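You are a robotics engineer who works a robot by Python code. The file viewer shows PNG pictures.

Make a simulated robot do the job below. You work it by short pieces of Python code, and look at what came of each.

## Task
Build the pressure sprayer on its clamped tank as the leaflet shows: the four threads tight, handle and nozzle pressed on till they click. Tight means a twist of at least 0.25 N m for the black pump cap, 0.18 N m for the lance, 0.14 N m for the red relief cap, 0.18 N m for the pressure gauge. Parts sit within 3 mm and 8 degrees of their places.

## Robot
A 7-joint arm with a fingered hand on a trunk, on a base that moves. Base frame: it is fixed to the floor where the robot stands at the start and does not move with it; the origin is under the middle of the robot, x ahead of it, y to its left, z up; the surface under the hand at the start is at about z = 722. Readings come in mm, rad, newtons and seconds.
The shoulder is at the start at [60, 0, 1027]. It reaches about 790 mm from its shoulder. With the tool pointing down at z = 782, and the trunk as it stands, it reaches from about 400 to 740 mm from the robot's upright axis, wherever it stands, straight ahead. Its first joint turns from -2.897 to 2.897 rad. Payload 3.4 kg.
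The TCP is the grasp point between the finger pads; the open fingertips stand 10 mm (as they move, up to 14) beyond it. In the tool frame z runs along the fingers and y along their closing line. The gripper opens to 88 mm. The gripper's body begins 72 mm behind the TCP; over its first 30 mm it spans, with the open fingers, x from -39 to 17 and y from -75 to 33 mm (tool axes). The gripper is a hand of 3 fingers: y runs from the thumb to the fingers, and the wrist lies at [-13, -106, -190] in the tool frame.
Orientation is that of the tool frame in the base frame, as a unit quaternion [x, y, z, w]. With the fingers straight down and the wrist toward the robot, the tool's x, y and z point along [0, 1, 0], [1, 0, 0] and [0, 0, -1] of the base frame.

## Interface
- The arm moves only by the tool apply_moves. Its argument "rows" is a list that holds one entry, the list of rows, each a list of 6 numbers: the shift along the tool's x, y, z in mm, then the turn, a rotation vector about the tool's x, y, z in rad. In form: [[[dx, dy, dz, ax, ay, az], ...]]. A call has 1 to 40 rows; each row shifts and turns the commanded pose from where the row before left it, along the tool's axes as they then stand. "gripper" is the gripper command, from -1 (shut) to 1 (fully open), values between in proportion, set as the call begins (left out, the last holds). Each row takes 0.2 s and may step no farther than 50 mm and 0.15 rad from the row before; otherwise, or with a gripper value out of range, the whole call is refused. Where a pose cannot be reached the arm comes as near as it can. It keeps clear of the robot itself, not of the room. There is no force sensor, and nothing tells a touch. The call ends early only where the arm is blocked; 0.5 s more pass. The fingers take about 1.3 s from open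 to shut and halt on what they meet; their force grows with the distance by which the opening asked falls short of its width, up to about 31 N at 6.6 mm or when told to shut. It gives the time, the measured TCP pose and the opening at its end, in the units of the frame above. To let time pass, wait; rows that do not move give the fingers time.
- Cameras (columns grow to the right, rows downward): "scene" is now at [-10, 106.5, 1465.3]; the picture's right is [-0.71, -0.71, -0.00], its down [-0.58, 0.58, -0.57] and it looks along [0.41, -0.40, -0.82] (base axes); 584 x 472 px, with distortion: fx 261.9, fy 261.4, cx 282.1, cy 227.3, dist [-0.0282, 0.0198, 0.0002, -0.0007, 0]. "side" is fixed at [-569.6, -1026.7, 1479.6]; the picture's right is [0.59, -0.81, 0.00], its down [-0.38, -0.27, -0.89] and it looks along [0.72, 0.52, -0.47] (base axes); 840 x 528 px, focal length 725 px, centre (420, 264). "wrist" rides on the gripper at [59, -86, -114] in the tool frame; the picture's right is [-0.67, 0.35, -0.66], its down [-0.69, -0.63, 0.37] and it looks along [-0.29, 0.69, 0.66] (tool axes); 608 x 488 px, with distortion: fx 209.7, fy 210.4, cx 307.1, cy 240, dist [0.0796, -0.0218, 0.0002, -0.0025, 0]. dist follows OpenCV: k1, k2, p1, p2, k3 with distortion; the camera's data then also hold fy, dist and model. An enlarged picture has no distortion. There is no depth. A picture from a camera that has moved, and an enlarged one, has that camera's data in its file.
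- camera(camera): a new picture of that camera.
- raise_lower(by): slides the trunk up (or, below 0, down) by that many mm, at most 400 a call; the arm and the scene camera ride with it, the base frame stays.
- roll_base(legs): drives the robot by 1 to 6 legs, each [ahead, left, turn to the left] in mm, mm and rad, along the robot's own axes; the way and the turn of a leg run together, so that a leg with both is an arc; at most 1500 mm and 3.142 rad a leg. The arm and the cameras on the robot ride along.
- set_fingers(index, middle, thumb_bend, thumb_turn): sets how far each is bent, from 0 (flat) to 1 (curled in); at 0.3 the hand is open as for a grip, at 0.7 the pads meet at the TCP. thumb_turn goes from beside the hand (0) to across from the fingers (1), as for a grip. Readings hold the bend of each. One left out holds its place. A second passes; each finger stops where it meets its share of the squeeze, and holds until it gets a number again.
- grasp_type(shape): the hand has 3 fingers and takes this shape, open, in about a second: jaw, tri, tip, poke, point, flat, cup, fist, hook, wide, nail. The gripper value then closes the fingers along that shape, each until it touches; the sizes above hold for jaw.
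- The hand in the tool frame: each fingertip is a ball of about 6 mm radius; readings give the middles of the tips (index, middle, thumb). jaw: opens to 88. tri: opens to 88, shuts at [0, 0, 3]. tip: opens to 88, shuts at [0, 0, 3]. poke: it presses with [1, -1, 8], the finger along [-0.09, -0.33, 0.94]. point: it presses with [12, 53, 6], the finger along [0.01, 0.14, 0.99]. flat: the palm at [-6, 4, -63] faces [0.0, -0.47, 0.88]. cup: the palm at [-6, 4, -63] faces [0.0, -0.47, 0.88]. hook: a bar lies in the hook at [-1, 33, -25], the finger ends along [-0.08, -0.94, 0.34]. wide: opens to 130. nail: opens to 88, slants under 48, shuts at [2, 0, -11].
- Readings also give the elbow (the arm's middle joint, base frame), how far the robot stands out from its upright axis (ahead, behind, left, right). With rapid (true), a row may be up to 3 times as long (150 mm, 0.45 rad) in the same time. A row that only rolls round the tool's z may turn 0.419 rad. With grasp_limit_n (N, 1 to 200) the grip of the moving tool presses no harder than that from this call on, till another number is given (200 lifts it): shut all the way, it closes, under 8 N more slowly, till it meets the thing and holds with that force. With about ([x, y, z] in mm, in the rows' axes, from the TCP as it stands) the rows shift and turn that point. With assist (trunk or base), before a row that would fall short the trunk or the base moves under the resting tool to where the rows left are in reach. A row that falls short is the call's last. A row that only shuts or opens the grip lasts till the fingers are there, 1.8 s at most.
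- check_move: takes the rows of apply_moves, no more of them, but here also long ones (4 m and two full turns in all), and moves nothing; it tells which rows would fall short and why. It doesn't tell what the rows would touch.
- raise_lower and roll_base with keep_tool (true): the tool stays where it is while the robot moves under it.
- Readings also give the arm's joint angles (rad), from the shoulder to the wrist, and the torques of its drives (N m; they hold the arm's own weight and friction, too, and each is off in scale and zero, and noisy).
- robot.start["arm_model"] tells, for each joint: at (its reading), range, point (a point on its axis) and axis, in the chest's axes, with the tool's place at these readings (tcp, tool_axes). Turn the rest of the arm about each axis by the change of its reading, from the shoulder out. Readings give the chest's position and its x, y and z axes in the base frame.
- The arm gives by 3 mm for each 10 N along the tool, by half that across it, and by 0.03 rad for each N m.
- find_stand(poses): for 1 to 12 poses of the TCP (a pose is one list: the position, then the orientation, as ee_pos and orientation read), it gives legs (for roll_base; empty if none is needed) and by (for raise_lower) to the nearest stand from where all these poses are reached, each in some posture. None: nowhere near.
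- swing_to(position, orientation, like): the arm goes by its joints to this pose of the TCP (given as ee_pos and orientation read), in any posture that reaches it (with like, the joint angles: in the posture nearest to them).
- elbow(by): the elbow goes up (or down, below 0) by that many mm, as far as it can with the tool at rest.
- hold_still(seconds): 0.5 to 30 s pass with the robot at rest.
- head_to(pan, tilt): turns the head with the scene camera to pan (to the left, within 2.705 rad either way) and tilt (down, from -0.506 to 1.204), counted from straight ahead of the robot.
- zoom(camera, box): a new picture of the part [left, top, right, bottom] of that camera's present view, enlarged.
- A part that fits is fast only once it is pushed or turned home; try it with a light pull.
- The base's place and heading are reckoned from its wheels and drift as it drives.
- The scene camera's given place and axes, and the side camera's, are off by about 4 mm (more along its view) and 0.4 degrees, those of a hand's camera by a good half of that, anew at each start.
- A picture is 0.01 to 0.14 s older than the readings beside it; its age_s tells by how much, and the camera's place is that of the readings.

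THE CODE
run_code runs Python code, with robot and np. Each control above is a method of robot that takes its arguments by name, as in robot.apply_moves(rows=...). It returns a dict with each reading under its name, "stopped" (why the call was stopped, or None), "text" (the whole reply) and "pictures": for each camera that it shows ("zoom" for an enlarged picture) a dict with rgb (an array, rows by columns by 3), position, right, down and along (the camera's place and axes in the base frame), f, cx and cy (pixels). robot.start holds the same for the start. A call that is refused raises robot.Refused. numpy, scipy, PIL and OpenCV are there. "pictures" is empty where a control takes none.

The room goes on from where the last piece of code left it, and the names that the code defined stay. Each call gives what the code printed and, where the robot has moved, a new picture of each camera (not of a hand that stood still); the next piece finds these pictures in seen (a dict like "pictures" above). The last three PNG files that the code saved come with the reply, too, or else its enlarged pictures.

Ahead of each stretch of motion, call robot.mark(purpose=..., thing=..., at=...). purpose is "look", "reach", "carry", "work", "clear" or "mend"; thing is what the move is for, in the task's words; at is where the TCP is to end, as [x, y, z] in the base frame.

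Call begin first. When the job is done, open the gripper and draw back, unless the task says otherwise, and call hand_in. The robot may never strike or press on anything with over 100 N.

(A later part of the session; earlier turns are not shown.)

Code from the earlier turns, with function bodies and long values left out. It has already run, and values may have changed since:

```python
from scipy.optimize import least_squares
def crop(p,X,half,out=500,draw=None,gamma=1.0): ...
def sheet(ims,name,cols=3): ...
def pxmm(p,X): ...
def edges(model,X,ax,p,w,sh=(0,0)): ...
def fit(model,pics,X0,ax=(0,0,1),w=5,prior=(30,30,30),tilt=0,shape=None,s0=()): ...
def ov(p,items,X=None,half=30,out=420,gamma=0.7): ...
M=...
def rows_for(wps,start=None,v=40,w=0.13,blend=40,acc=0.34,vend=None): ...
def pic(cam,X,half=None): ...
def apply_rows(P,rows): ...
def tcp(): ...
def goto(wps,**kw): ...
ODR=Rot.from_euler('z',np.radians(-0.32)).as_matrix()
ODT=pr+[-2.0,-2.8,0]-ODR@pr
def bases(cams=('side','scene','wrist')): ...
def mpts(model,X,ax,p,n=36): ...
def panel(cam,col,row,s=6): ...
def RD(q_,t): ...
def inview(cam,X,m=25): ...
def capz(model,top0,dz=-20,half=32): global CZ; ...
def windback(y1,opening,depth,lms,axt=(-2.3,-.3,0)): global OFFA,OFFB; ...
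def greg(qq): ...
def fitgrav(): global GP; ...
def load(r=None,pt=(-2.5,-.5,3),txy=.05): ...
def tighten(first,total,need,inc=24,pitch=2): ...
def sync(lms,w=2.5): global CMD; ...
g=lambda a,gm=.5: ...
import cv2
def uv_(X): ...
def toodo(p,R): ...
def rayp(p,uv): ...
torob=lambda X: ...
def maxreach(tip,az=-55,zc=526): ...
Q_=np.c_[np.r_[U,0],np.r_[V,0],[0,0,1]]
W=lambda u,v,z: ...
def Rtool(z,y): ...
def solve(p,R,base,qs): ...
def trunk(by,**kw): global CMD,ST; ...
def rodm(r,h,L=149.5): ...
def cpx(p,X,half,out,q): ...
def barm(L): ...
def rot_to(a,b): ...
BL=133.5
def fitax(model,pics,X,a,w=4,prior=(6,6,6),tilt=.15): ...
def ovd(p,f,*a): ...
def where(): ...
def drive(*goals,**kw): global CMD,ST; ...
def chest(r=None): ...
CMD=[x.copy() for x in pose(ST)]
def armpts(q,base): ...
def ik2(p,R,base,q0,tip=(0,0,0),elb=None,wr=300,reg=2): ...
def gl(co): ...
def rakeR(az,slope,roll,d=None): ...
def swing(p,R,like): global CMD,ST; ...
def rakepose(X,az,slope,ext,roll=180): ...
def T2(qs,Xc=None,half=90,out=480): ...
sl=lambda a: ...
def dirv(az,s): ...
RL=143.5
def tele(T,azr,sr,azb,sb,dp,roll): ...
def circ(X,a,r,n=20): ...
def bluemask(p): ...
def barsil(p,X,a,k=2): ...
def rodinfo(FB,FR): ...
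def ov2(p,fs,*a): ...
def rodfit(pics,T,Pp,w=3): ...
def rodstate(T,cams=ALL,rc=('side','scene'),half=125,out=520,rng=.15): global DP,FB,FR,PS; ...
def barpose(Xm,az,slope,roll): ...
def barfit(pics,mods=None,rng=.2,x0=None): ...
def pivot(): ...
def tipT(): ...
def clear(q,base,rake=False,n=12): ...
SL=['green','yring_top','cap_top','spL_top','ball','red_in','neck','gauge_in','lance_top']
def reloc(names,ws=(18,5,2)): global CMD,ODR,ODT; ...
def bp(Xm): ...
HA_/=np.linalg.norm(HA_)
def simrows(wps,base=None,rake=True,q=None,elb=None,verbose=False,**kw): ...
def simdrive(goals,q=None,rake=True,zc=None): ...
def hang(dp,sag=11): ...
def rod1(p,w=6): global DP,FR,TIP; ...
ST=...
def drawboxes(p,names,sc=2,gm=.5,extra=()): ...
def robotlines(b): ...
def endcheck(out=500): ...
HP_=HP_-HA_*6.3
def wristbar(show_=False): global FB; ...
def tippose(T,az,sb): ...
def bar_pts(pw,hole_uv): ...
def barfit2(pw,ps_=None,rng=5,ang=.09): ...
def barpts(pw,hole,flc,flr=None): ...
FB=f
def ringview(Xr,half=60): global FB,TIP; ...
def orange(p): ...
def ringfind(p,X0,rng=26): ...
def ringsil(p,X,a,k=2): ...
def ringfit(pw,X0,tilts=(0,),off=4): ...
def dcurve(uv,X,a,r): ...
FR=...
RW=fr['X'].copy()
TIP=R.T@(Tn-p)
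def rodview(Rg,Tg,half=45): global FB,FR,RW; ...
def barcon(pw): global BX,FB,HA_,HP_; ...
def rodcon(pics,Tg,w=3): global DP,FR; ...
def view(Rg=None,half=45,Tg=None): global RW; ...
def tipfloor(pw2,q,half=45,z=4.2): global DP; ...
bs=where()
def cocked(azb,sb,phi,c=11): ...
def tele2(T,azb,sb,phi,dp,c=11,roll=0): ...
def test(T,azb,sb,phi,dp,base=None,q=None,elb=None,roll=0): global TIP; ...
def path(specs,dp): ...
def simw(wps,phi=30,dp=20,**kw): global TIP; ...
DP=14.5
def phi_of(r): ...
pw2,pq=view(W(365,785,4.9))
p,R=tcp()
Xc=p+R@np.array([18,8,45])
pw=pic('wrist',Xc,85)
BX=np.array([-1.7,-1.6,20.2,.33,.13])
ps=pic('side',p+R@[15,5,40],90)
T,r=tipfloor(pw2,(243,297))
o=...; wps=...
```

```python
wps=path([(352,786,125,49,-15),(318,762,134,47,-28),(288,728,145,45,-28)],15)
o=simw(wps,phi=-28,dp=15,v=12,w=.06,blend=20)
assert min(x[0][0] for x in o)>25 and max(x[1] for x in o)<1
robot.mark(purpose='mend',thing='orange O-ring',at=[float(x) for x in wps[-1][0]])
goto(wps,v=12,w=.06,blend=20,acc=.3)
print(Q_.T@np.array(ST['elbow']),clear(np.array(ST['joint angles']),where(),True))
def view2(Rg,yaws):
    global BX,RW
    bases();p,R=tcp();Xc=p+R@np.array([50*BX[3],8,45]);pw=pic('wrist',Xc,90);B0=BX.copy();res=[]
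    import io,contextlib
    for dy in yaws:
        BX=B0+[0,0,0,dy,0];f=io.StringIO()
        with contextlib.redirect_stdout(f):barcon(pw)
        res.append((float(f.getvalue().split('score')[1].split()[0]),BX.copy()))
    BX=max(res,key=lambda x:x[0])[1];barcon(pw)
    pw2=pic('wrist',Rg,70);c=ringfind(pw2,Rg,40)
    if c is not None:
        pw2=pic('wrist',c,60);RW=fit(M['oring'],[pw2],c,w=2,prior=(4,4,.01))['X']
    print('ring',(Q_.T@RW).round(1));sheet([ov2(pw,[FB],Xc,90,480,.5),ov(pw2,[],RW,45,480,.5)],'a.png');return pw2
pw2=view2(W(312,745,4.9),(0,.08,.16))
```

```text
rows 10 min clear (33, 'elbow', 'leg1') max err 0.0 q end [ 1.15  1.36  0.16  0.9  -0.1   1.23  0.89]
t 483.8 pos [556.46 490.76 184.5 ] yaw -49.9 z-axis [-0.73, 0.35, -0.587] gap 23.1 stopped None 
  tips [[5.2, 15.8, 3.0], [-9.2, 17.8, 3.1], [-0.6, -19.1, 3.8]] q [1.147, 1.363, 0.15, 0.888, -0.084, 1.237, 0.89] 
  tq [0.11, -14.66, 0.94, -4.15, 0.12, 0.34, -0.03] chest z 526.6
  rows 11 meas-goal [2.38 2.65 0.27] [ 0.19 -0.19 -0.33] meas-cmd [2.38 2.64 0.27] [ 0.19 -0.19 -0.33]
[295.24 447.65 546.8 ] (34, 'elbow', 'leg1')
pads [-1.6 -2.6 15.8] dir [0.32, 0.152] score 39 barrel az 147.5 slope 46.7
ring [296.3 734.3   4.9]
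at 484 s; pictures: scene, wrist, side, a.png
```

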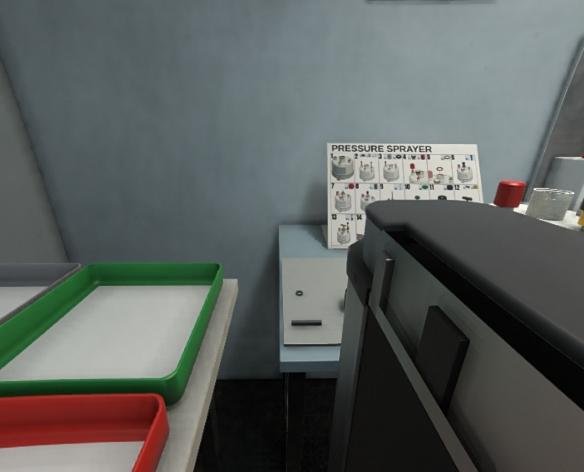

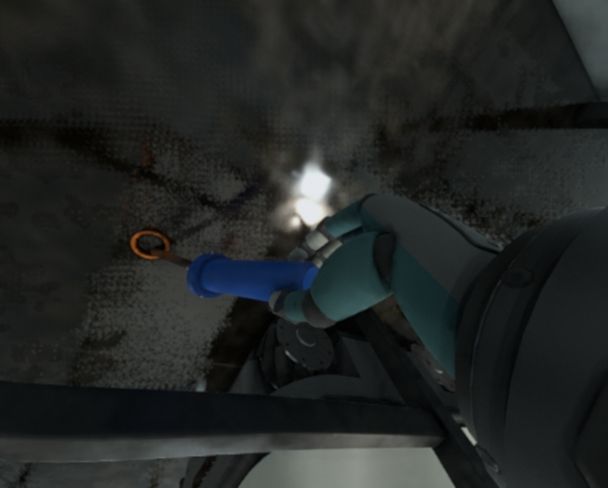

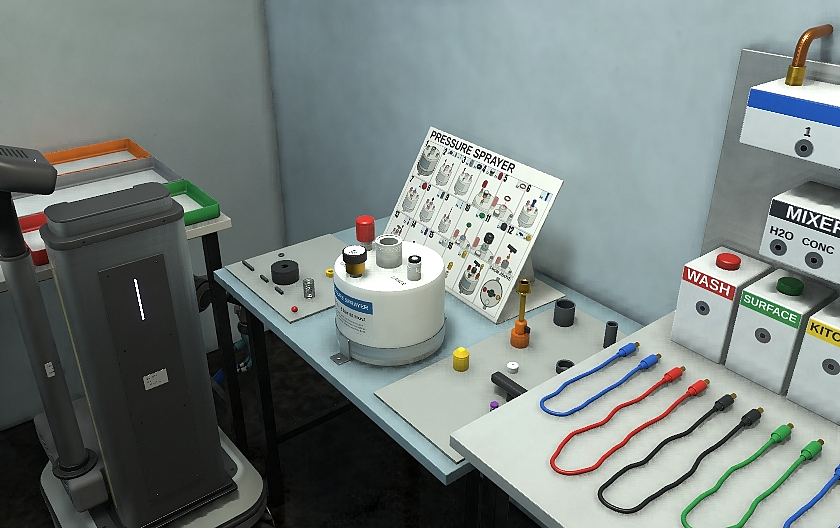

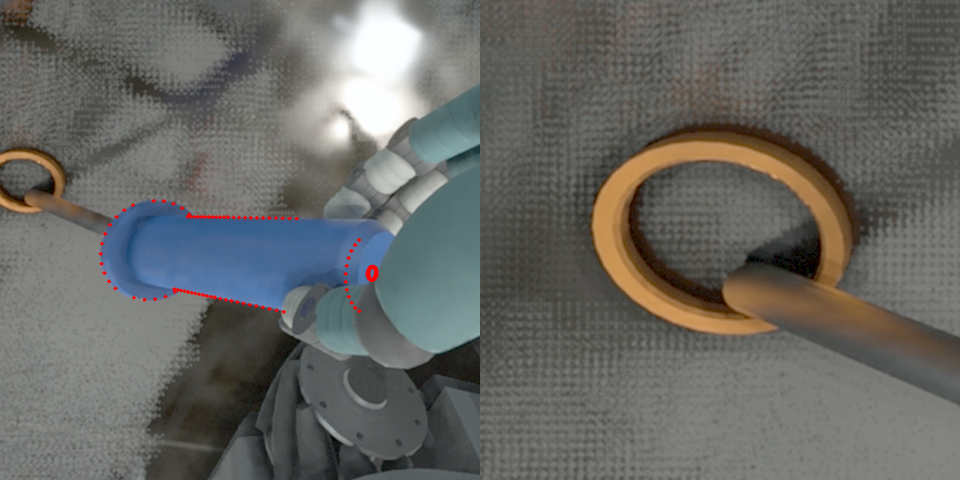

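```python
p,R=tcp();Xc=p+R@np.array([-2,0,0]);pz=pic('wrist',Xc,35)
Xf=p+R@np.array([18,8,45]);pw=pic('wrist',Xf,90)
def barcon2(pw,depth=None,x0=None):
    p,R=tcp();mod=[m for m in M['bar2']['wrist']][:5]
    def un(x):d=np.array([x[3],x[4],1.]);d/=np.linalg.norm(d);return p+R@(np.array([x[0],x[1],3])+d*(BL-x[2])),R@d
    x=(BX if x0 is None else x0).copy()
    for ww in(1.5,1.,.6):
        e,nn,wt=edges(mod,*un(x),pw,ww,(0,0))
        res=lambda x:np.r_[((mpts(mod,*un(x),pw)[0]-e)*nn).sum(1)*wt/.6,(x[1]+1.6)*8,(x[2]-depth)*100]
        o=least_squares(res,x,loss='soft_l1',x_scale=[1,1,1,.02,.02]);x=o.x
    return x,o.cost,dict(X=un(x)[0],ax=un(x)[1],model=M['bar2'])
Fs_=[]
for dpt in(16,20,23):
    x,c,F=barcon2(pw,dpt);print(x.round(3),round(c,1));Fs_.append(F)
sheet([ov2(pz,Fs_,Xc,35,750,.5),ov2(pw,Fs_,Xf,80,750,.5)],'a.png')
```

```text
[-2.52 -1.74 16.    0.33  0.14] 26.1
[-2.78 -1.6  20.    0.35  0.13] 21.0
[-2.78 -1.59 23.    0.36  0.12] 30.8
at 484 s; pictures: a.png
```

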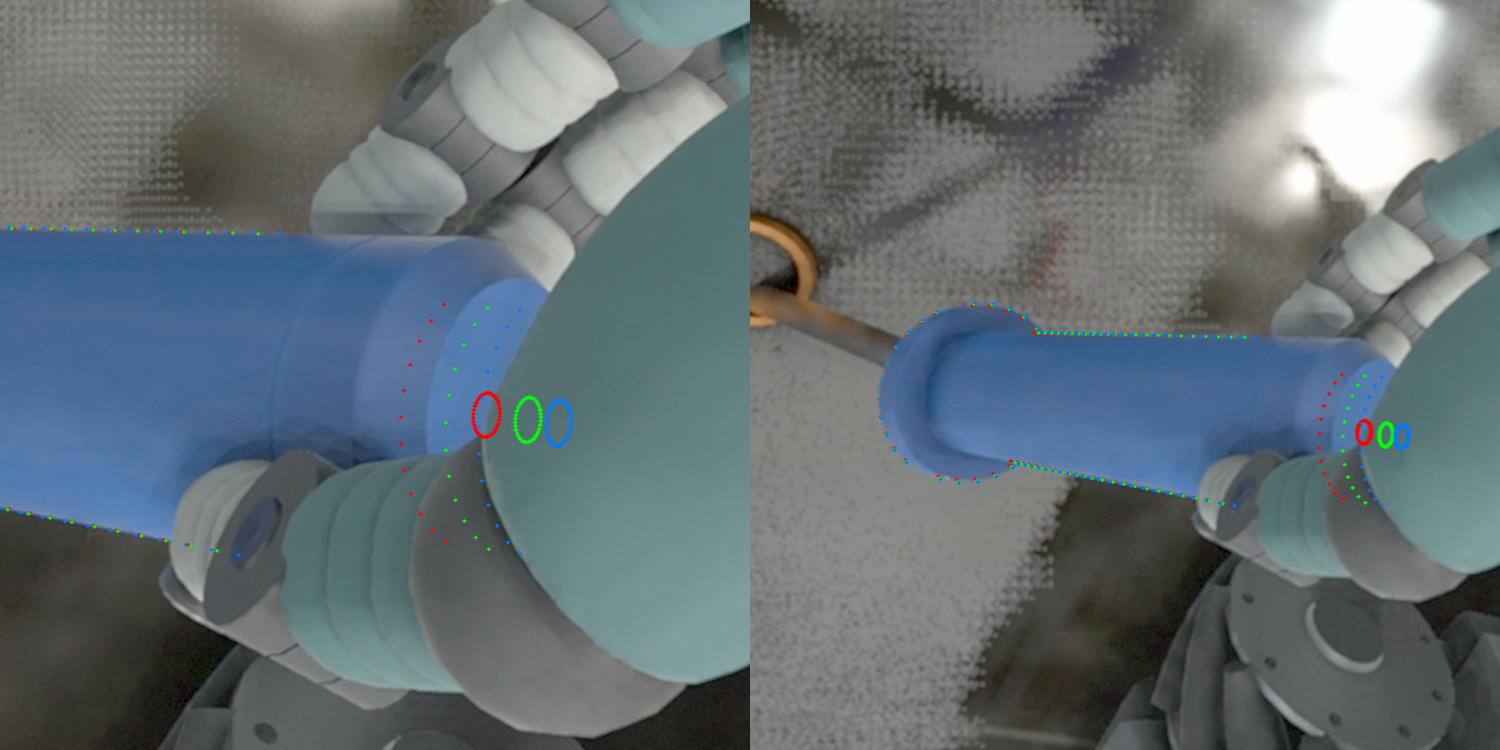

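```python
def setbar(pw,depth=19):
    global BX,FB,HP_,HA_
    BX,c,F=barcon2(pw,depth);FB=dict(F,inl=1);p,R=tcp();HP_=R.T@(FB['X']-p);HA_=R.T@FB['ax'];a=FB['ax']
    print('BX',BX.round(3),'cost %.0f'%c,'barrel az %.1f slope %.1f'%(np.degrees(np.arctan2(*(Q_.T@a)[1::-1])),sl(a)))
setbar(pw)
T,r=tipfloor(pw2,(267,289));print('phi',phi_of(r))
wps=path([(268,703,154,44,-28),(248,672,164,42.5,-28),(236,648,171,41.5,-28)],DP)
o=simw(wps,phi=-28,dp=DP,v=12,w=.06,blend=20)
for x in o[::2]+[o[-1]]:
    P_,R_=armpts(x[2],bs);print('  ',x[0],x[1],x[2].round(2),'tcp',P_[3].round(),'wrist',P_[2].round(),round(np.linalg.norm(P_[2]-P_[0])),'tip',(P_[3]+R_@TIP).round())
```

```text
BX [-2.76 -1.64 19.    0.34  0.13] cost 21 barrel az 145.7 slope 45.7
tip [287.4 727.7   4.2] from ring [-8.9 -6.6 -0.7] depth 13.0 az 130.5 slope 48.7 cone 10.9
phi -21.7740462311961
rows 10 min clear (34, 'elbow', 'leg1') max err 0.0 q end [ 1.12  1.47  0.17  0.75 -0.2   1.34  0.51]
   (34, 'elbow', 'leg1') 0.0 [ 1.15  1.36  0.15  0.9  -0.09  1.24  0.87] tcp [410. 613. 184.] wrist [504. 613. 381.] 545 tip [283. 719.   2.]
   (34, 'elbow', 'leg1') 0.0 [ 1.15  1.38  0.16  0.87 -0.11  1.26  0.79] tcp [409. 609. 182.] wrist [505. 615. 378.] 547 tip [271. 705.   3.]
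   (36, 'elbow', 'leg1') 0.0 [ 1.14  1.41  0.16  0.82 -0.14  1.29  0.69] tcp [408. 605. 180.] wrist [506. 620. 374.] 551 tip [257. 687.   4.]
   (39, 'elbow', 'leg1') 0.0 [ 1.13  1.44  0.17  0.78 -0.17  1.32  0.6 ] tcp [406. 601. 177.] wrist [505. 625. 369.] 555 tip [245. 667.   4.]
   (42, 'elbow', 'leg1') 0.0 [ 1.12  1.46  0.17  0.75 -0.2   1.33  0.52] tcp [405. 598. 175.] wrist [504. 631. 366.] 557 tip [236. 649.   4.]
   (43, 'elbow', 'leg1') 0.0 [ 1.12  1.47  0.17  0.75 -0.2   1.34  0.51] tcp [404. 597. 174.] wrist [503. 632. 365.] 557 tip [234. 645.   4.]
at 484 s; pictures: none, as the robot has not moved
```

```python
wps=path([(268,703,154,44,-28),(242,660,167,42,-28)],DP)
pe,Re=wps[-1];wps=wps+[(pe+W(-2,-6,14),Re),(pe+W(2,-6,42),Re)]
o=simw(wps,phi=-28,dp=DP,v=12,w=.06,blend=6)
assert min(x[0][0] for x in o)>25 and max(x[1] for x in o)<1
robot.mark(purpose='mend',thing='orange O-ring',at=[float(x) for x in wps[-1][0]])
goto(wps,v=12,w=.06,blend=6,acc=.3)
print(Q_.T@np.array(ST['elbow']),clear(np.array(ST['joint angles']),where(),True))
def view3(Rg):
    global RW
    bases();p,R=tcp();Xc=p+R@np.array([50*BX[3],8,45]);pw=pic('wrist',Xc,90);setbar(pw)
    pw2=pic('wrist',Rg,70);c=ringfind(pw2,Rg,40)
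    if c is not None:
        pw2=pic('wrist',c,60);RW=fit(M['oring'],[pw2],c,w=2,prior=(4,4,.01))['X']
    Th,Pp=FB['X']-DP*FB['ax']+RL*cocked(*azsl(FB['ax']),-90),None
    pr=pic('wrist',Th,50)
    print('ring',(Q_.T@RW).round(1));sheet([ov2(pw,[FB],Xc,90,480,.5),ov(pw2,[],RW,45,480,.5),ov2(pr,[dict(FR,X=Th,ax=cocked(*azsl(FB['ax']),-90))],Th,40,480,.5)],'a.png');return pw2,pr
def azsl(a):return np.degrees(np.arctan2(*(Q_.T@a)[1::-1])),sl(a)
pw2,pr=view3(W(245,660,4.9))
```

```text
rows 12 min clear (33, 'elbow', 'leg1') max err 0.0 q end [ 1.15  1.3   0.17  0.92 -0.18  1.33  0.56]
t 486.9 pos [547.22 467.74 218.5 ] yaw -27.9 z-axis [-0.84, 0.077, -0.537] gap 22.8 stopped None 
  tips [[4.9, 17.3, 3.0], [-9.2, 17.8, 3.1], [0.3, -21.1, 3.0]] q [1.141, 1.309, 0.159, 0.892, -0.168, 1.342, 0.557] 
  tq [0.1, -14.74, 0.84, -4.26, 0.1, 0.46, 0.0] chest z 526.6
  rows 12 meas-goal [1.5  0.72 1.08] [0.04 0.15 0.02] meas-cmd [1.5  0.72 1.08] [0.04 0.15 0.02]
[293.96 441.2  562.1 ] (36, 'elbow', 'leg1')
BX [-0.29 -1.61 19.    0.32  0.12] cost 13 barrel az 169.0 slope 41.0
ring [251.8 644.3   4.9]
at 488 s; pictures: scene, wrist, side, a.png
```

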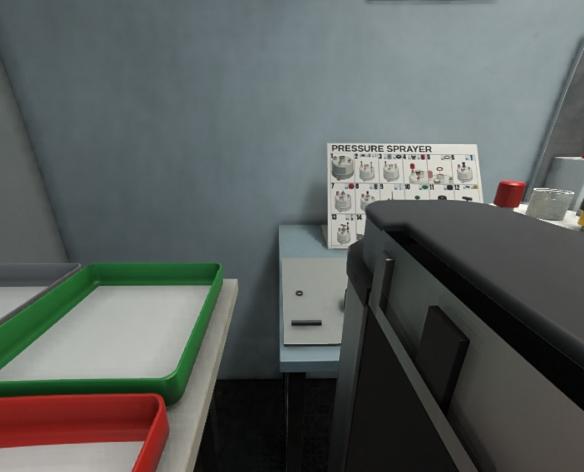

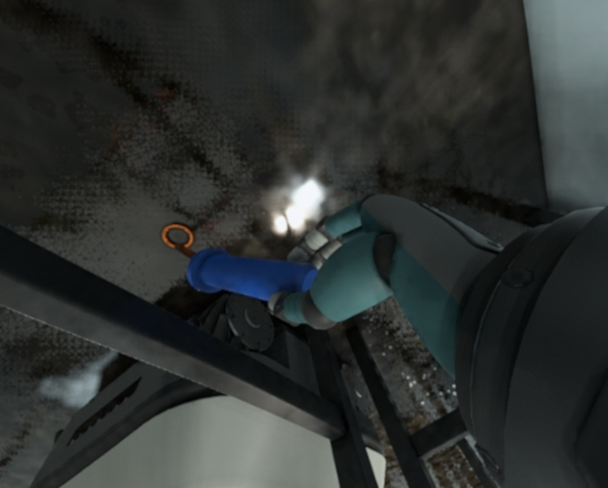

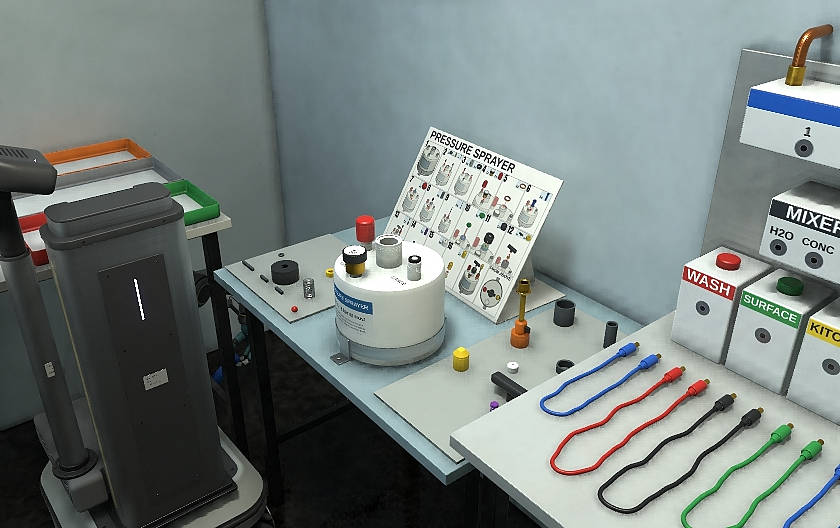

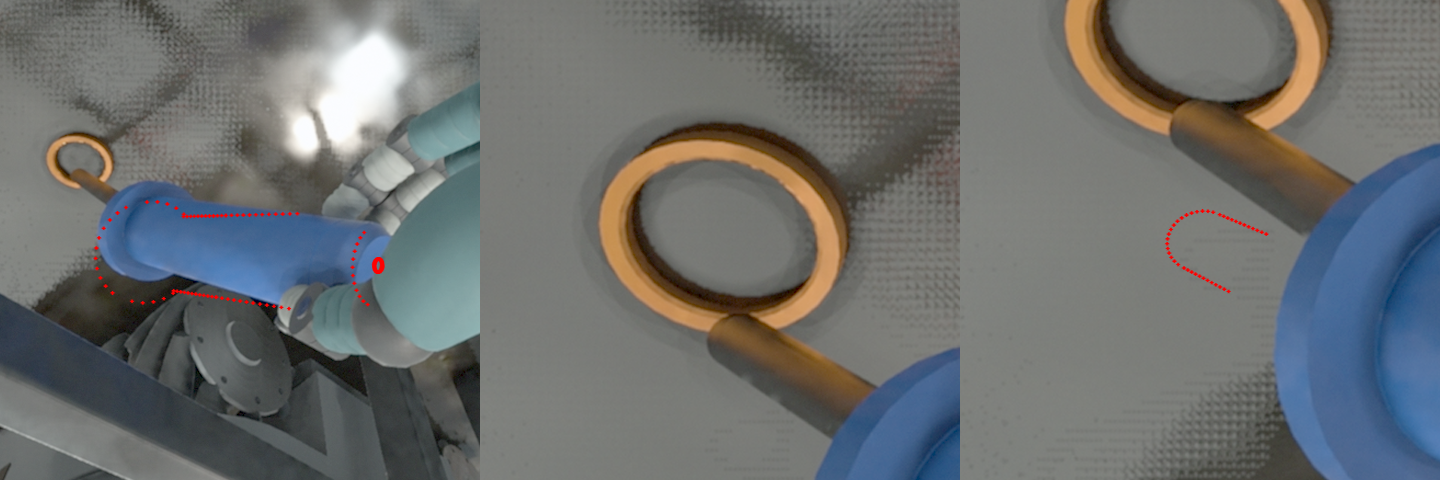

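```python
RINGPOS=RW.copy();RINGBASE=where().copy()
def score(F,pw):
    uv,nrm=mpts(M['bar2']['wrist'][:5],F['X'],F['ax'],pw);im=cv2.GaussianBlur(pw['rgb'].astype(np.float32),(0,0),1);k=1.2*pxmm(pw,F['X'])
    smp=lambda q:im[np.clip(q[:,1].round().astype(int),0,im.shape[0]-1),np.clip(q[:,0].round().astype(int),0,im.shape[1]-1)]
    a,b=smp(uv+nrm*k),smp(uv-nrm*k);return np.minimum(np.abs((a[:,2]-a[:,0])-(b[:,2]-b[:,0])),50).mean()
def findbar(pw,dxs=(-.08,0,.08),dys=(-.06,0,.06,.12,.18),depth=19):
    global BX
    best=None
    for dx in dxs:
        for dy in dys:
            x,c,F=barcon2(pw,depth,np.r_[-2.,-1.6,depth,BX[3]+dx,BX[4]+dy]);s=score(F,pw)
            if best is None or s>best[0]:best=(s,x)
    BX=best[1];print('score %.0f'%best[0],end=' ');setbar(pw,depth)
p,R=tcp();Xc=p+R@np.array([17,12,45]);pw=pic('wrist',Xc,90);findbar(pw)
r=cocked(*azsl(FB['ax']),-90);Th=FB['X']-DP*FB['ax']+RL*r;print('tip',Q_.T@Th)
pz=pic('wrist',p,35);ps=pic('side',p+R@[20,15,80],150)
sheet([ov2(pw,[FB,dict(FR,X=Th,ax=r)],Xc,85,600,.5),ov2(pz,[FB],p,35,600,.5),ov2(ps,[FB,dict(FR,X=Th,ax=r)],p+R@[20,15,80],130,600,.5)],'a.png')
```

```text
score 43 BX [-3.41 -1.79 19.    0.36  0.17] cost 20 barrel az 165.7 slope 43.8
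tip [254.21 627.74  31.41]
at 490 s; pictures: a.png
```

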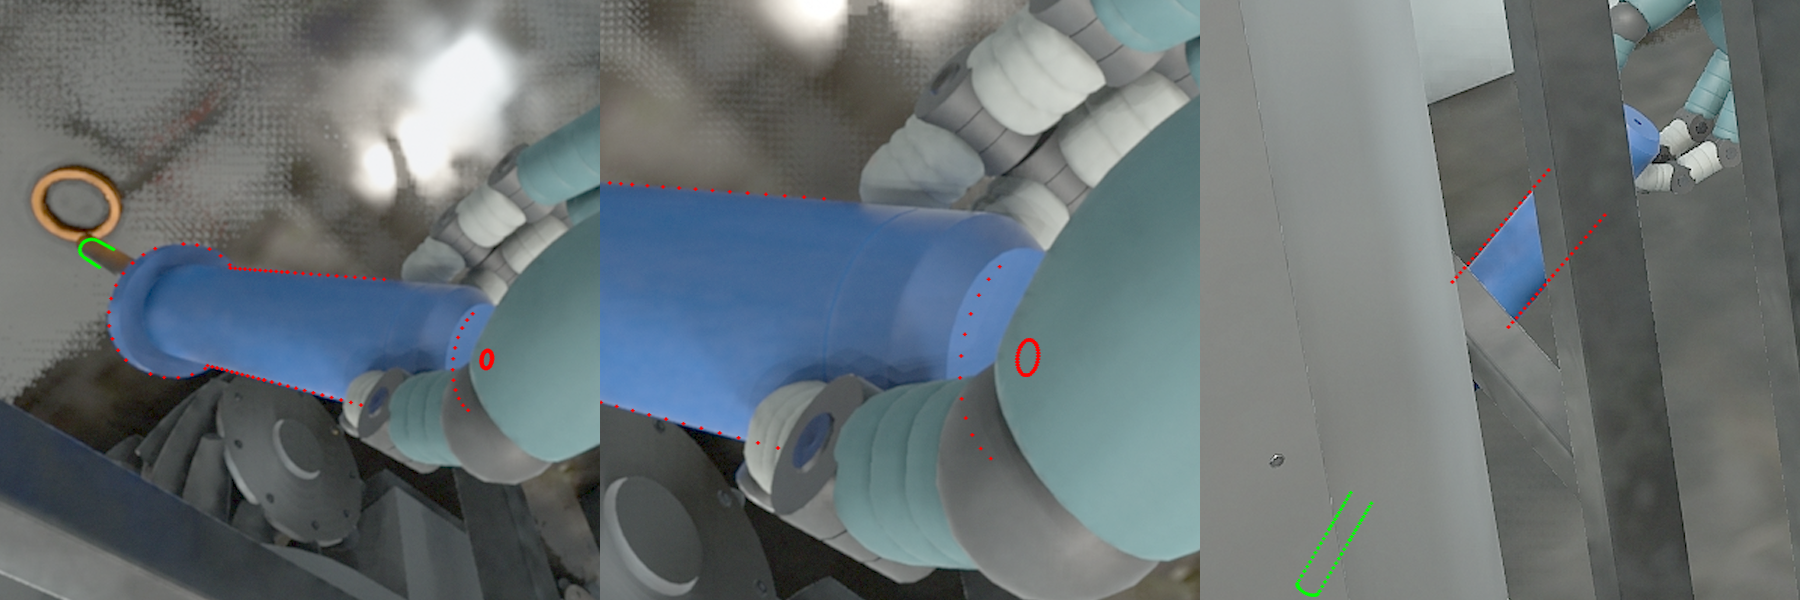

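```python
import time;t_=time.time()
qn=np.array(ST['joint angles']);dN=np.array([0,.17,1]);dN/=np.linalg.norm(dN)
def hangtip(R):
    a=R@HA_;return HP_-DP*HA_+RL*R.T@cocked(*azsl(a),-90)
def byw(wu,wv,wz,az,s,d=dN):
    R=rakeR(az,s,0,d);return W(wu,wv,wz)-R@np.array([-13,-106,-190.]),R
P_,R_=armpts(qn,bs);print('wrist now',P_[2],Q_.T@(tcp()[0]+tcp()[1]@[-13,-106,-190]))
for wz in(540,570):
  for az,s in((40,28),(55,28),(55,35),(70,32)):
    for wu,wv in((485,675),):
        p_,R=byw(wu,wv,wz,az,s);TIP=hangtip(R);q_,e,er=ik2(p_,R,bs,np.array([1,1.2,0,.8,.3,.4,2.4]),reg=1,elb=700)
        P_,Rr=armpts(q_,bs);print(wz,az,s,q_.round(2),round(e,1),'elbow',P_[1].round(),'tip',(P_[3]+Rr@TIP).round(),clear(q_,bs,True),simdrive([(-330,50,90)],q_))
print(time.time()-t_)
```

```text
wrist now [507.48 622.28 408.85] [508.44 620.47 410.24]
540 40 28 [ 0.92  1.04 -0.08  0.93  0.2   0.57  2.94] 0.1 elbow [236. 509. 629.] tip [801. 827. 248.] (13, 'rod', 'wallB') (13, 'rod', 'wallB')
540 55 28 [0.96 1.04 0.   0.93 0.34 0.62 2.57] 0.1 elbow [240. 503. 630.] tip [751. 904. 248.] (55, 'elbow', 'lrail') (42, 'rod', 'brace')
540 55 35 [ 0.95  1.04 -0.02  0.93  0.26  0.73  2.64] 0.1 elbow [239. 505. 630.] tip [729. 874. 209.] (55, 'elbow', 'lrail') (4, 'rod', 'brace')
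540 70 32 [0.98 1.04 0.04 0.93 0.39 0.76 2.29] 0.1 elbow [242. 501. 630.] tip [675. 946. 225.] (28, 'rod', 'wallL') (-6, 'rod', 'brace')
570 40 28 [ 0.92  0.99 -0.09  0.92  0.19  0.63  2.95] 0.1 elbow [232. 506. 641.] tip [801. 827. 278.] (13, 'rod', 'wallB') (13, 'rod', 'wallB')
570 55 28 [ 0.96  0.99 -0.    0.92  0.32  0.68  2.6 ] 0.1 elbow [235. 501. 641.] tip [751. 904. 278.] (47, 'elbow', 'lrail') (47, 'elbow', 'lrail')
570 55 35 [ 0.95  0.99 -0.02  0.92  0.25  0.79  2.66] 0.1 elbow [235. 502. 641.] tip [729. 874. 239.] (47, 'elbow', 'lrail') (24, 'rod', 'brace')
570 70 32 [0.98 0.99 0.04 0.92 0.37 0.82 2.33] 0.1 elbow [237. 498. 641.] tip [675. 946. 255.] (28, 'rod', 'wallL') (7, 'rod', 'brace')
2.536322593688965
at 490 s; pictures: none, as the robot has not moved
```

```python
p,R=tcp();a_=R@dN;print(azsl(a_))
wps=[byw(500,625,418,150,46),byw(485,635,450,110,42),byw(480,660,530,75,34),byw(485,675,560,55,29)]
def simh(wps,**kw):
    global TIP
    p,R=tcp();d=CMD[0]-p;TIP=hangtip(wps[len(wps)//2][1])
    o=simrows([(a+d,b) for a,b in wps],**kw);print('rows',len(o),'min clear',min(x[0] for x in o),'max err',max(x[1] for x in o),'q end',o[-1][2].round(2));return o
o=simh(wps,v=30,w=.11,blend=40);print([x[0] for x in o[::2]])
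assert min(x[0][0] for x in o)>24 and max(x[1] for x in o)<1
robot.mark(purpose='mend',thing='blue barrel',at=[float(x) for x in wps[-1][0]])
goto(wps,v=30,w=.11,blend=40,acc=.25)
TIP=hangtip(CMD[1]);print(Q_.T@np.array(ST['elbow']),clear(np.array(ST['joint angles']),where(),True),simdrive([(-330,50,90)]))
def rakeview(fit=True,dxs=(-.08,0,.08),dys=(-.03,0,.04)):
    bases();p,R=tcp();Xc=p+R@np.array([50*BX[3],12,45]);pw=pic('wrist',Xc,95);pz=pic('wrist',p,35)
    findbar(pw,dxs,dys,BX[2])
    r=cocked(*azsl(FB['ax']),-90);Th=FB['X']-DP*FB['ax']+RL*r;pr=pic('wrist',Th,40);print('tip',(Q_.T@Th).round())
    sheet([ov2(pw,[FB],Xc,90,500,.5),ov2(pz,[FB],p,35,500,.5),ov2(pr,[FB,dict(FR,X=Th,ax=r)],Th,45,500,.5)],'a.png');return pw,pr
pw,pr=rakeview()
```

```text
(np.float64(-167.48436443097367), np.float64(41.89493801591551))
rows 23 min clear (31, 'elbow', 'leg1') max err 0.0 q end [ 0.92  1.   -0.09  0.94  0.42  0.68  2.55]
[(34, 'elbow', 'leg1'), (32, 'elbow', 'leg1'), (31, 'elbow', 'leg1'), (31, 'elbow', 'leg1'), (31, 'elbow', 'leg1'), (33, 'elbow', 'leg1'), (37, 'elbow', 'leg1'), (41, 'elbow', 'leg1'), (40, 'rod', 'wallL'), (43, 'elbow', 'lrail'), (46, 'elbow', 'lrail'), (50, 'elbow', 'lrail')]
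t 495.1 pos [760.51 610.48 395.9 ] yaw -140.6 z-axis [0.724, 0.607, -0.327] gap 22.8 stopped None 
  tips [[5.2, 15.5, 3.3], [-9.2, 17.8, 3.1], [0.3, -19.5, 2.3]] q [0.916, 1.005, -0.086, 0.934, 0.415, 0.677, 2.559] 
  tq [0.45, -16.22, -0.1, -5.15, 0.2, -0.65, -0.05] chest z 526.5
  rows 24 meas-goal [ 1.15  0.67 -0.05] [ 0.3  -0.06 -0.19] meas-cmd [ 1.16  0.68 -0.05] [ 0.3  -0.06 -0.19]
[249.17 477.3  638.3 ] (51, 'elbow', 'lrail') (50, 'rod', 'brace')
score 36 BX [-5.46 -0.44 19.    0.28  0.18] cost 27 barrel az 37.2 slope 28.1
tip [735. 912. 257.]
at 497 s; pictures: scene, wrist, side, a.png
```

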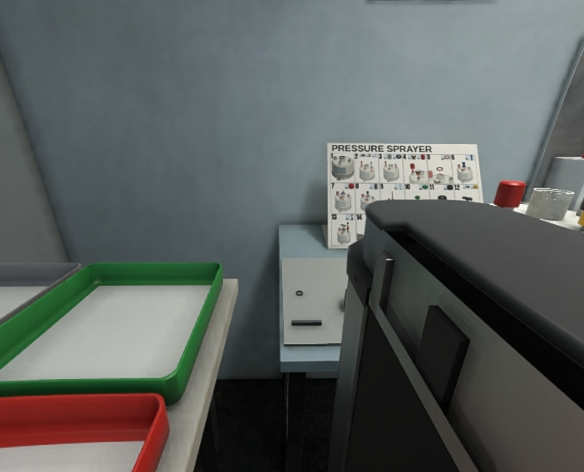

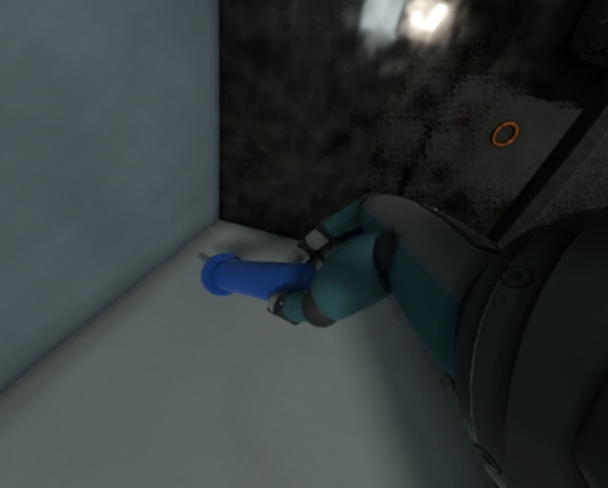

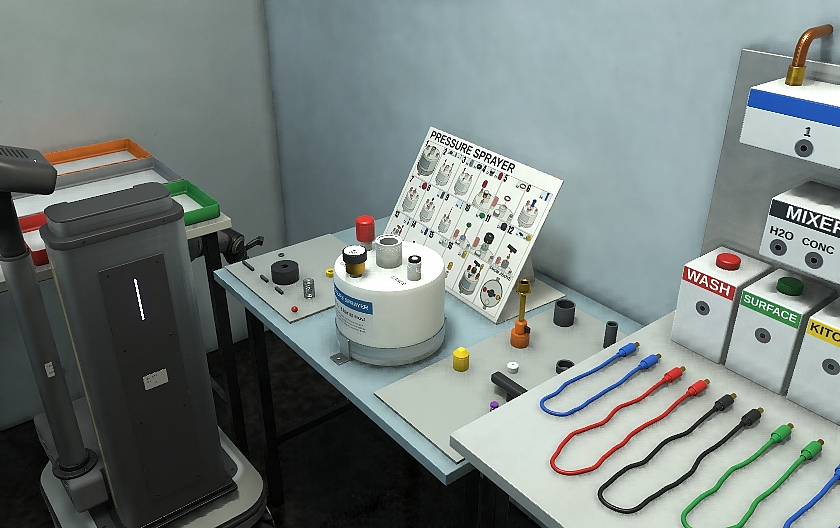

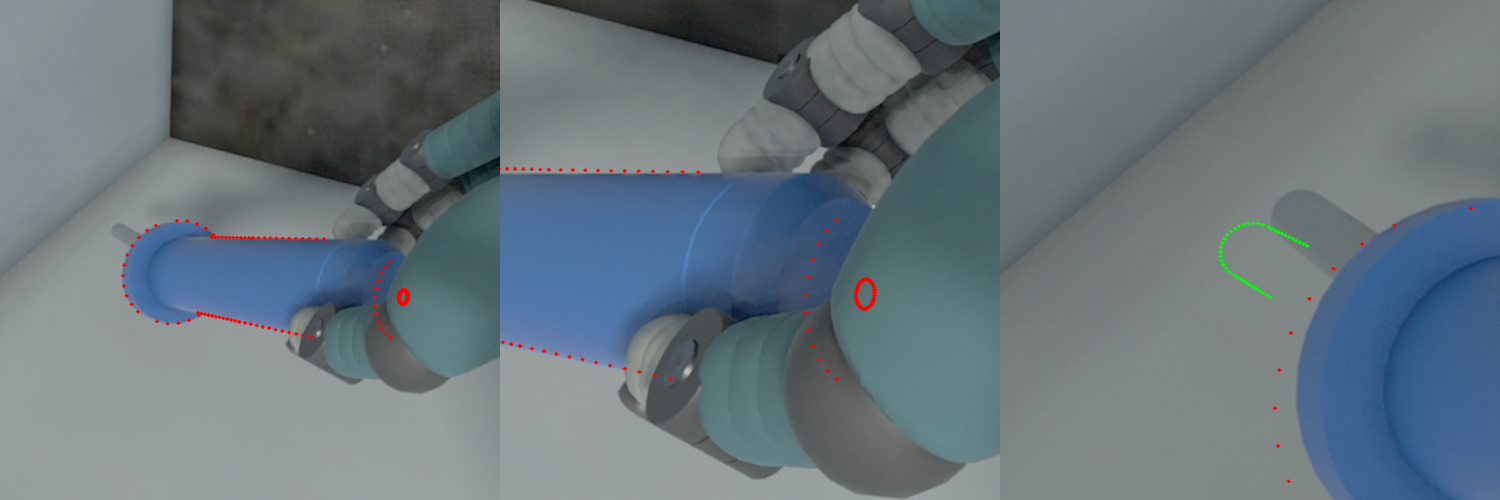

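```python
def simfrom(start,wps,base,q,rake=True,elb=None,**kw):
    global TIP
    cur=start;out=[]
    for r_ in rows_for(wps,start=start,**kw):
        cur=apply_rows(cur,[r_]);q,e,er=ik2(cur[0],cur[1],base,q,reg=1,elb=elb)
        if rake:TIP=hangtip(cur[1])
        out.append((clear(q,base,rake),round(e,1),q))
    print('rows',len(out),'min clear',min(x[0] for x in out),'max err',max(x[1] for x in out),'q end',out[-1][2].round(2));return out
qn=np.array(ST['joint angles']);bs=where()
A1=byw(485,675,560,50,21);o=simfrom(CMD,[A1],bs,qn,v=30,w=.1);q1_=o[-1][2];P_,Rr=armpts(q1_,bs);print('tip',(P_[3]+Rr@TIP).round())
print(simdrive([(-440,-25,90),(-480,-140,90)],q1_),simdrive([(-480,-140,90)],q1_))
b2=np.array([-480,-140,90,bs[3]]);sh=W(*(b2[:2]-bs[:2]),0)
A2=[byw(-110,60,560,25,21),byw(-130,-75,560,5,18)]
o=simfrom((A1[0]+sh,A1[1]),A2,b2,q1_,v=35,w=.1,blend=60);q2_=o[-1][2];P_,Rr=armpts(q2_,b2);print('tip',(P_[3]+Rr@TIP).round(),P_.round())
print([clear(q2_,(-480,-140,90,z),True) for z in range(527,1100,80)])
```

```text
rows 4 min clear (33, 'rod', 'wallB') max err 0.0 q end [ 0.92  1.01 -0.08  0.92  0.45  0.54  2.59]
tip [781. 918. 307.]
(33, 'rod', 'wallB') (10, 'cam', 'leg1')
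rows 15 min clear (16, 'rod', 'leg1') max err 0.0 q end [ 1.83  0.33  0.29  2.08  0.58 -0.03  2.45]
tip [ 264. -111.  328.] [[-480.  -79.  527.]
 [-366.  -98.  763.]
 [-130.  -75.  560.]
 [  43.  -73.  428.]]
[(287, 'barrel', 'wleg'), (213, 'barrel', 'wtop'), (141, 'barrel', 'wtop'), (82, 'barrel', 'wtop'), (20, 'rod', 'wtop'), (-5, 'rod', 'wtop'), (28, 'rod', 'tank'), (28, 'rod', 'tank')]
at 497 s; pictures: none, as the robot has not moved
```

```python
A2=[byw(-125,70,575,35,20),byw(-185,-30,700,33,9),byw(-175,-60,885,24,-3)]
o=simfrom((A1[0]+sh,A1[1]),A2,b2,q1_,v=40,w=.1,blend=60);print([x[0] for x in o[::2]],[x[2][5].round(2) for x in o[::2]])
robot.mark(purpose='mend',thing='blue barrel',at=[float(x) for x in A1[0]+sh])
goto([A1],v=30,w=.08)
drive((-440,-25,90),(-480,-140,90))
bases();p,R=tcp();Xc=p+R@np.array([8,12,45]);pw=pic('wrist',Xc,95);pz=pic('wrist',p,35)
sheet([crop(pw,Xc,90,600,gamma=.5),ov2(pz,[dict(FB,X=p+R@HP_,ax=R@HA_)],p,35,600,.5)],'a.png')
```

```text
rows 18 min clear (-6, 'rod', 'wtop') max err 0.0 q end [ 1.76 -0.1   0.22  1.47  0.56  0.73  2.56]
[(68, 'rod', 'brace'), (31, 'rod', 'leg1'), (70, 'rod', 'leg1'), (65, 'rod', 'wleg'), (74, 'rod', 'wleg'), (89, 'rod', 'wleg'), (61, 'rod', 'wtop'), (-6, 'rod', 'wtop'), (28, 'rod', 'parts')] [np.float64(0.49), np.float64(0.33), np.float64(0.2), np.float64(0.17), np.float64(0.29), np.float64(0.44), np.float64(0.54), np.float64(0.63), np.float64(0.71)]
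t 498.3 pos [785.03 613.2  417.7 ] yaw -145.4 z-axis [0.806, 0.559, -0.196] gap 22.6 stopped None 
  tips [[5.2, 15.5, 3.3], [-9.2, 17.8, 3.1], [0.0, -21.1, 3.0]] q [0.918, 1.007, -0.084, 0.927, 0.457, 0.538, 2.592] 
  tq [-0.35, -15.9, -0.55, -5.66, 0.14, -0.74, 0.01] chest z 526.5
  rows 5 meas-goal [ 1.16  1.76 -1.03] [ 0.07 -0.02 -0.34] meas-cmd [ 1.16  1.76 -1.03] [ 0.06 -0.02 -0.34]
t 502.6 pos [168.36 315.4  418.4 ] yaw -145.8 z-axis [0.809, 0.555, -0.195] gap 22.6 stopped None 
  tips [[5.2, 15.5, 3.3], [-9.2, 17.8, 3.1], [0.0, -21.1, 3.0]] q [0.916, 1.007, -0.086, 0.927, 0.457, 0.538, 2.594] 
  tq [0.35, -16.44, -0.4, -5.43, 0.13, -0.65, -0.01] chest z 526.4
base [-480.75 -136.82   89.6   526.4 ] stands out [506.0, 267.0, 272.0, 574.0]
at 503 s; pictures: scene, wrist, side, a.png
```

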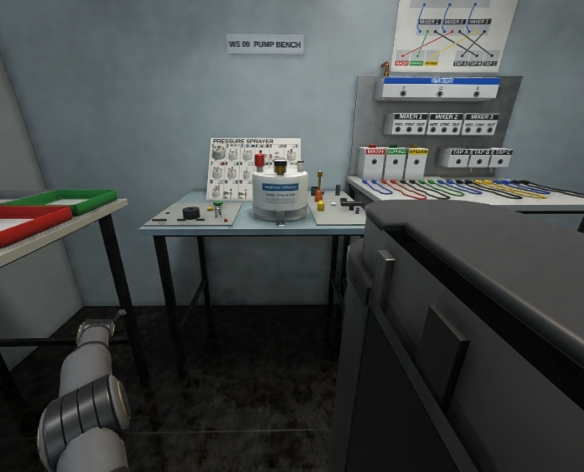

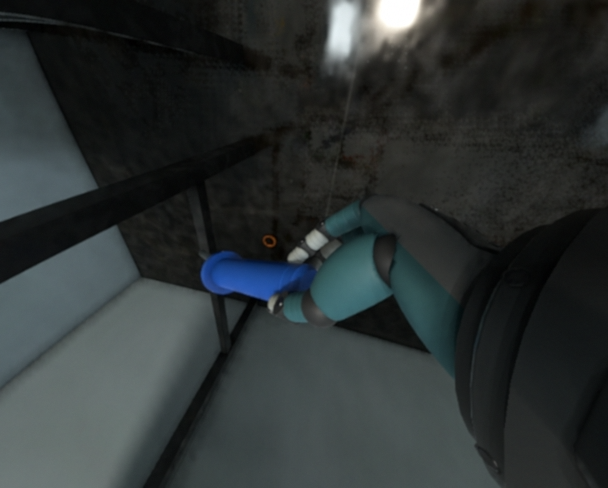

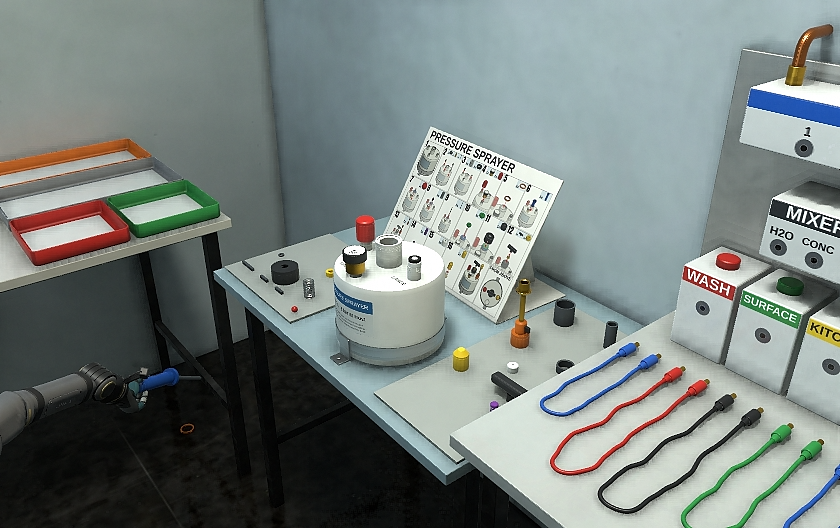

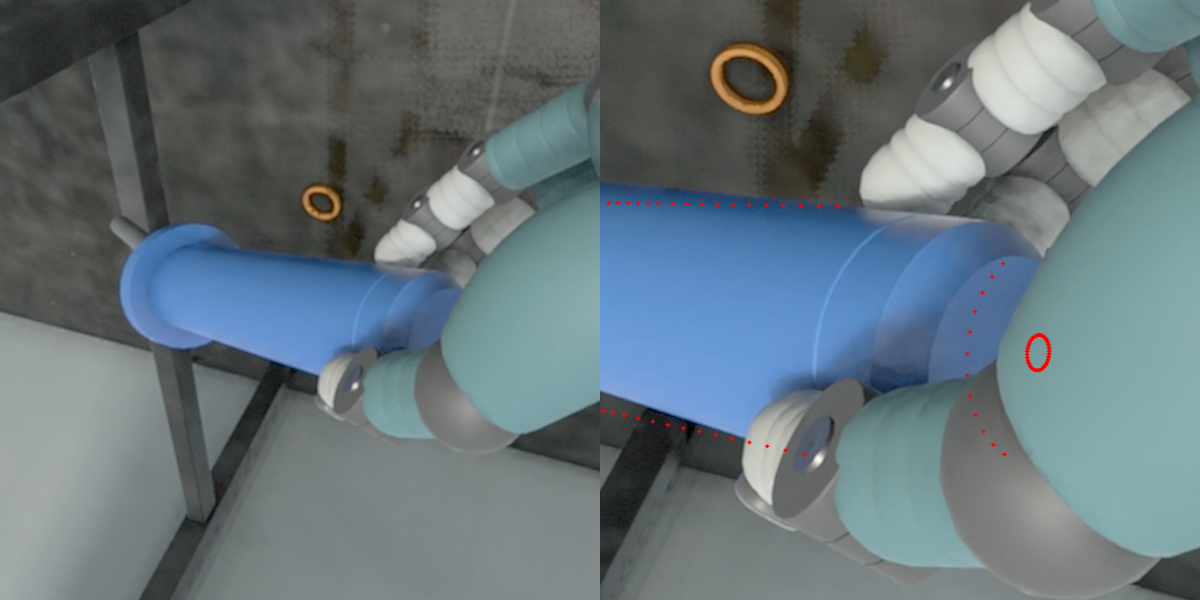

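```python
p,R=tcp()
mod=[m for m in M['bar2']['wrist']][:5];mod2=[('c',12,-133.5,(-70,50)),('c',15.5,-121.3,(-75,30))]
res=[]
for dpt in(14,16,18):
    best=None
    for dx in(.15,.22,.3):
        for dy in(.2,.25):
            x,c,F=barcon2(pw,dpt,np.r_[-3.,-1.6,dpt,dx,dy]);s=score(F,pw)
            if best is None or s>best[0]:best=(s,x,c,F)
    print(round(best[0]),best[1].round(3),round(best[2]));res.append(dict(best[3],model=mod+mod2))
sheet([ov2(pz,res,p,35,750,.5),ov2(pw,res,Xc,85,750,.5)],'a.png')
```

```text
40 [-3.14 -2.68 14.    0.3   0.26] 25
41 [-3.46 -2.49 16.    0.3   0.25] 27
41 [-4.03 -2.09 18.    0.32  0.24] 19
at 503 s; pictures: a.png
```

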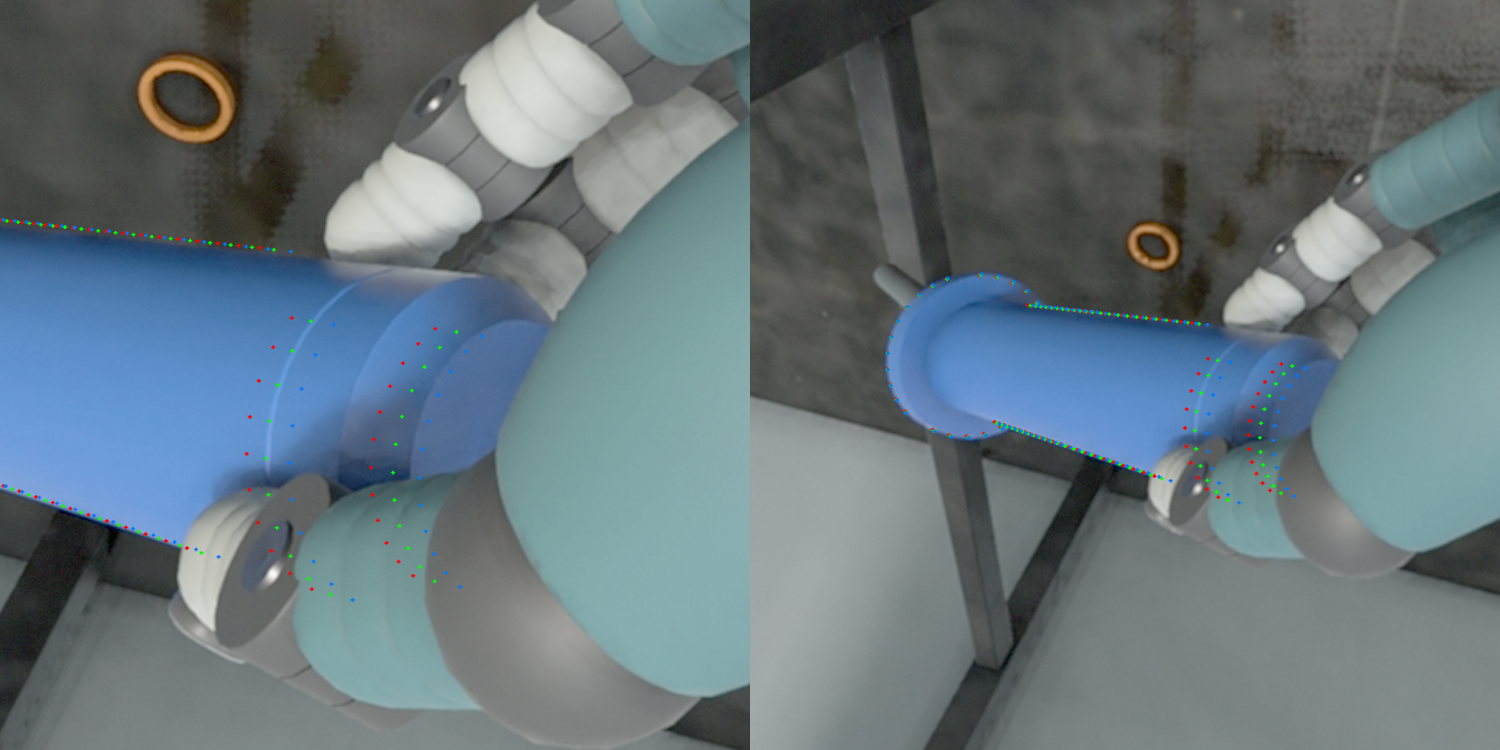

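```python
BX=np.array([-3.8,-2.2,17.3,.31,.245]);setbar(pw,17.3)
OD0=(ODR.copy(),ODT.copy());RINGODO=ODR.T@(RINGPOS-ODT)
L=reloc(SL,ws=(14,4,2));sheet(L,'a.png',5)
ps=pic('side',RINGPOS,60);f=fit(M['oring'],[ps],RINGPOS,w=15,prior=(40,40,.01));print('ring by side cam',Q_.T@f['X'],'odo',Q_.T@(ODR@RINGODO+ODT),f['inl'])
sheet([ov(ps,f,f['X'],40,400,.5)],'b.png')
```

```text
BX [-3.75 -2.27 17.3   0.31  0.25] cost 20 barrel az 30.9 slope 24.0
reloc [-2.22 -0.55] 0.15 [0.1, 0.0, 0.2, 0.1, 0.1, 0.2, 1.2, 0.1, 0.7]
reloc [-0.15 -0.22] 0.02 [0.3, 0.1, 0.2, 0.1, 0.2, 0.2, 1.1, 0.2, 0.4]
reloc [ 0.19 -0.02] -0.01 [0.2, 0.1, 0.1, 0.3, 0.1, 0.2, 1.1, 0.0, 0.2]
base [-482.65 -138.14   89.76  526.4 ]
ring by side cam [253.01 644.77   4.9 ] odo [247.72 644.99   4.9 ] 0.9761904761904762
at 504 s; pictures: a.png, b.png
```

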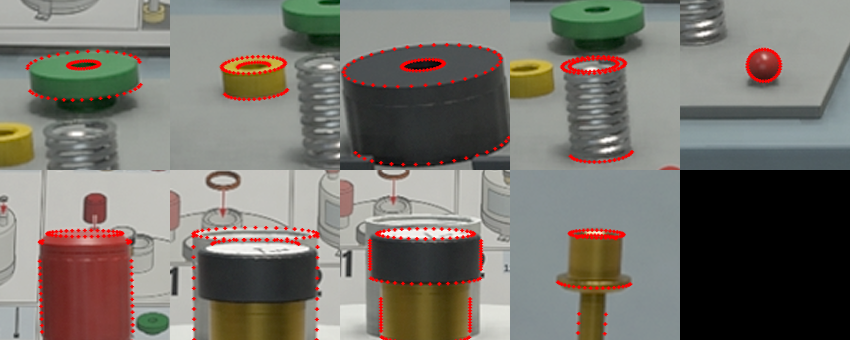

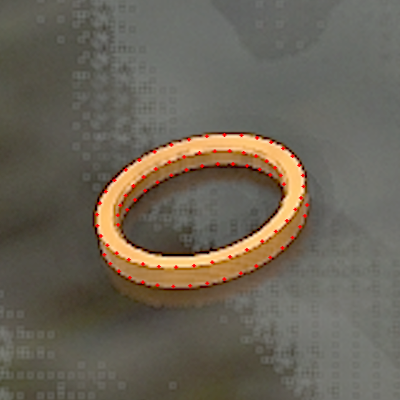

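```python
RINGPOS=W(252.5,644.6,4.9)
def padpose(u,v,z,az,s):
    R=rakeR(az,s,0,HA_);return W(u,v,z)-R@(HP_-(BL-BX[2])*HA_),R
bs=where();b2=bs+[0,0,0,80];qn=np.array(ST['joint angles']);up=np.array([0,0,80.])
A2=[byw(-140,70,660,20,22,HA_),byw(-205,-40,760,18,10,HA_),byw(-205,-90,915,12,-4,HA_),padpose(150,-95,830,1,-6),padpose(214,-95,775,0,-6)]
o=simfrom((CMD[0]+up,CMD[1]),A2,b2,qn,v=42,w=.1,blend=50);print([x[0] for x in o[::2]],[float(x[2][5].round(2)) for x in o[::2]],[float(x[2][4].round(2)) for x in o[::2]])
P_,Rr=armpts(o[-1][2],b2);print(P_.round(),(P_[3]+Rr@TIP).round())
```

```text
rows 22 min clear (4, 'barrel', 'tank') max err 0.0 q end [1.84 0.62 0.25 1.03 0.73 0.4  2.11]
[(66, 'rod', 'leg1'), (43, 'rod', 'leg1'), (93, 'rod', 'leg1'), (88, 'rod', 'wleg'), (100, 'rod', 'wleg'), (47, 'rod', 'wtop'), (36, 'rod', 'wtop'), (85, 'rod', 'parts'), (73, 'rod', 'parts'), (27, 'barrel', 'tank'), (5, 'barrel', 'tank')] [0.48, 0.3, 0.16, 0.18, 0.4, 0.56, 0.65, 0.68, 0.55, 0.46, 0.41] [0.47, 0.54, 0.67, 1.03, 1.25, 1.2, 1.11, 1.03, 0.94, 0.8, 0.74]
[[-482.  -77.  607.]
 [-308. -118.  799.]
 [   3. -144.  811.]
 [ 213.  -99.  772.]] [460. -95. 773.]
at 504 s; pictures: none, as the robot has not moved
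```

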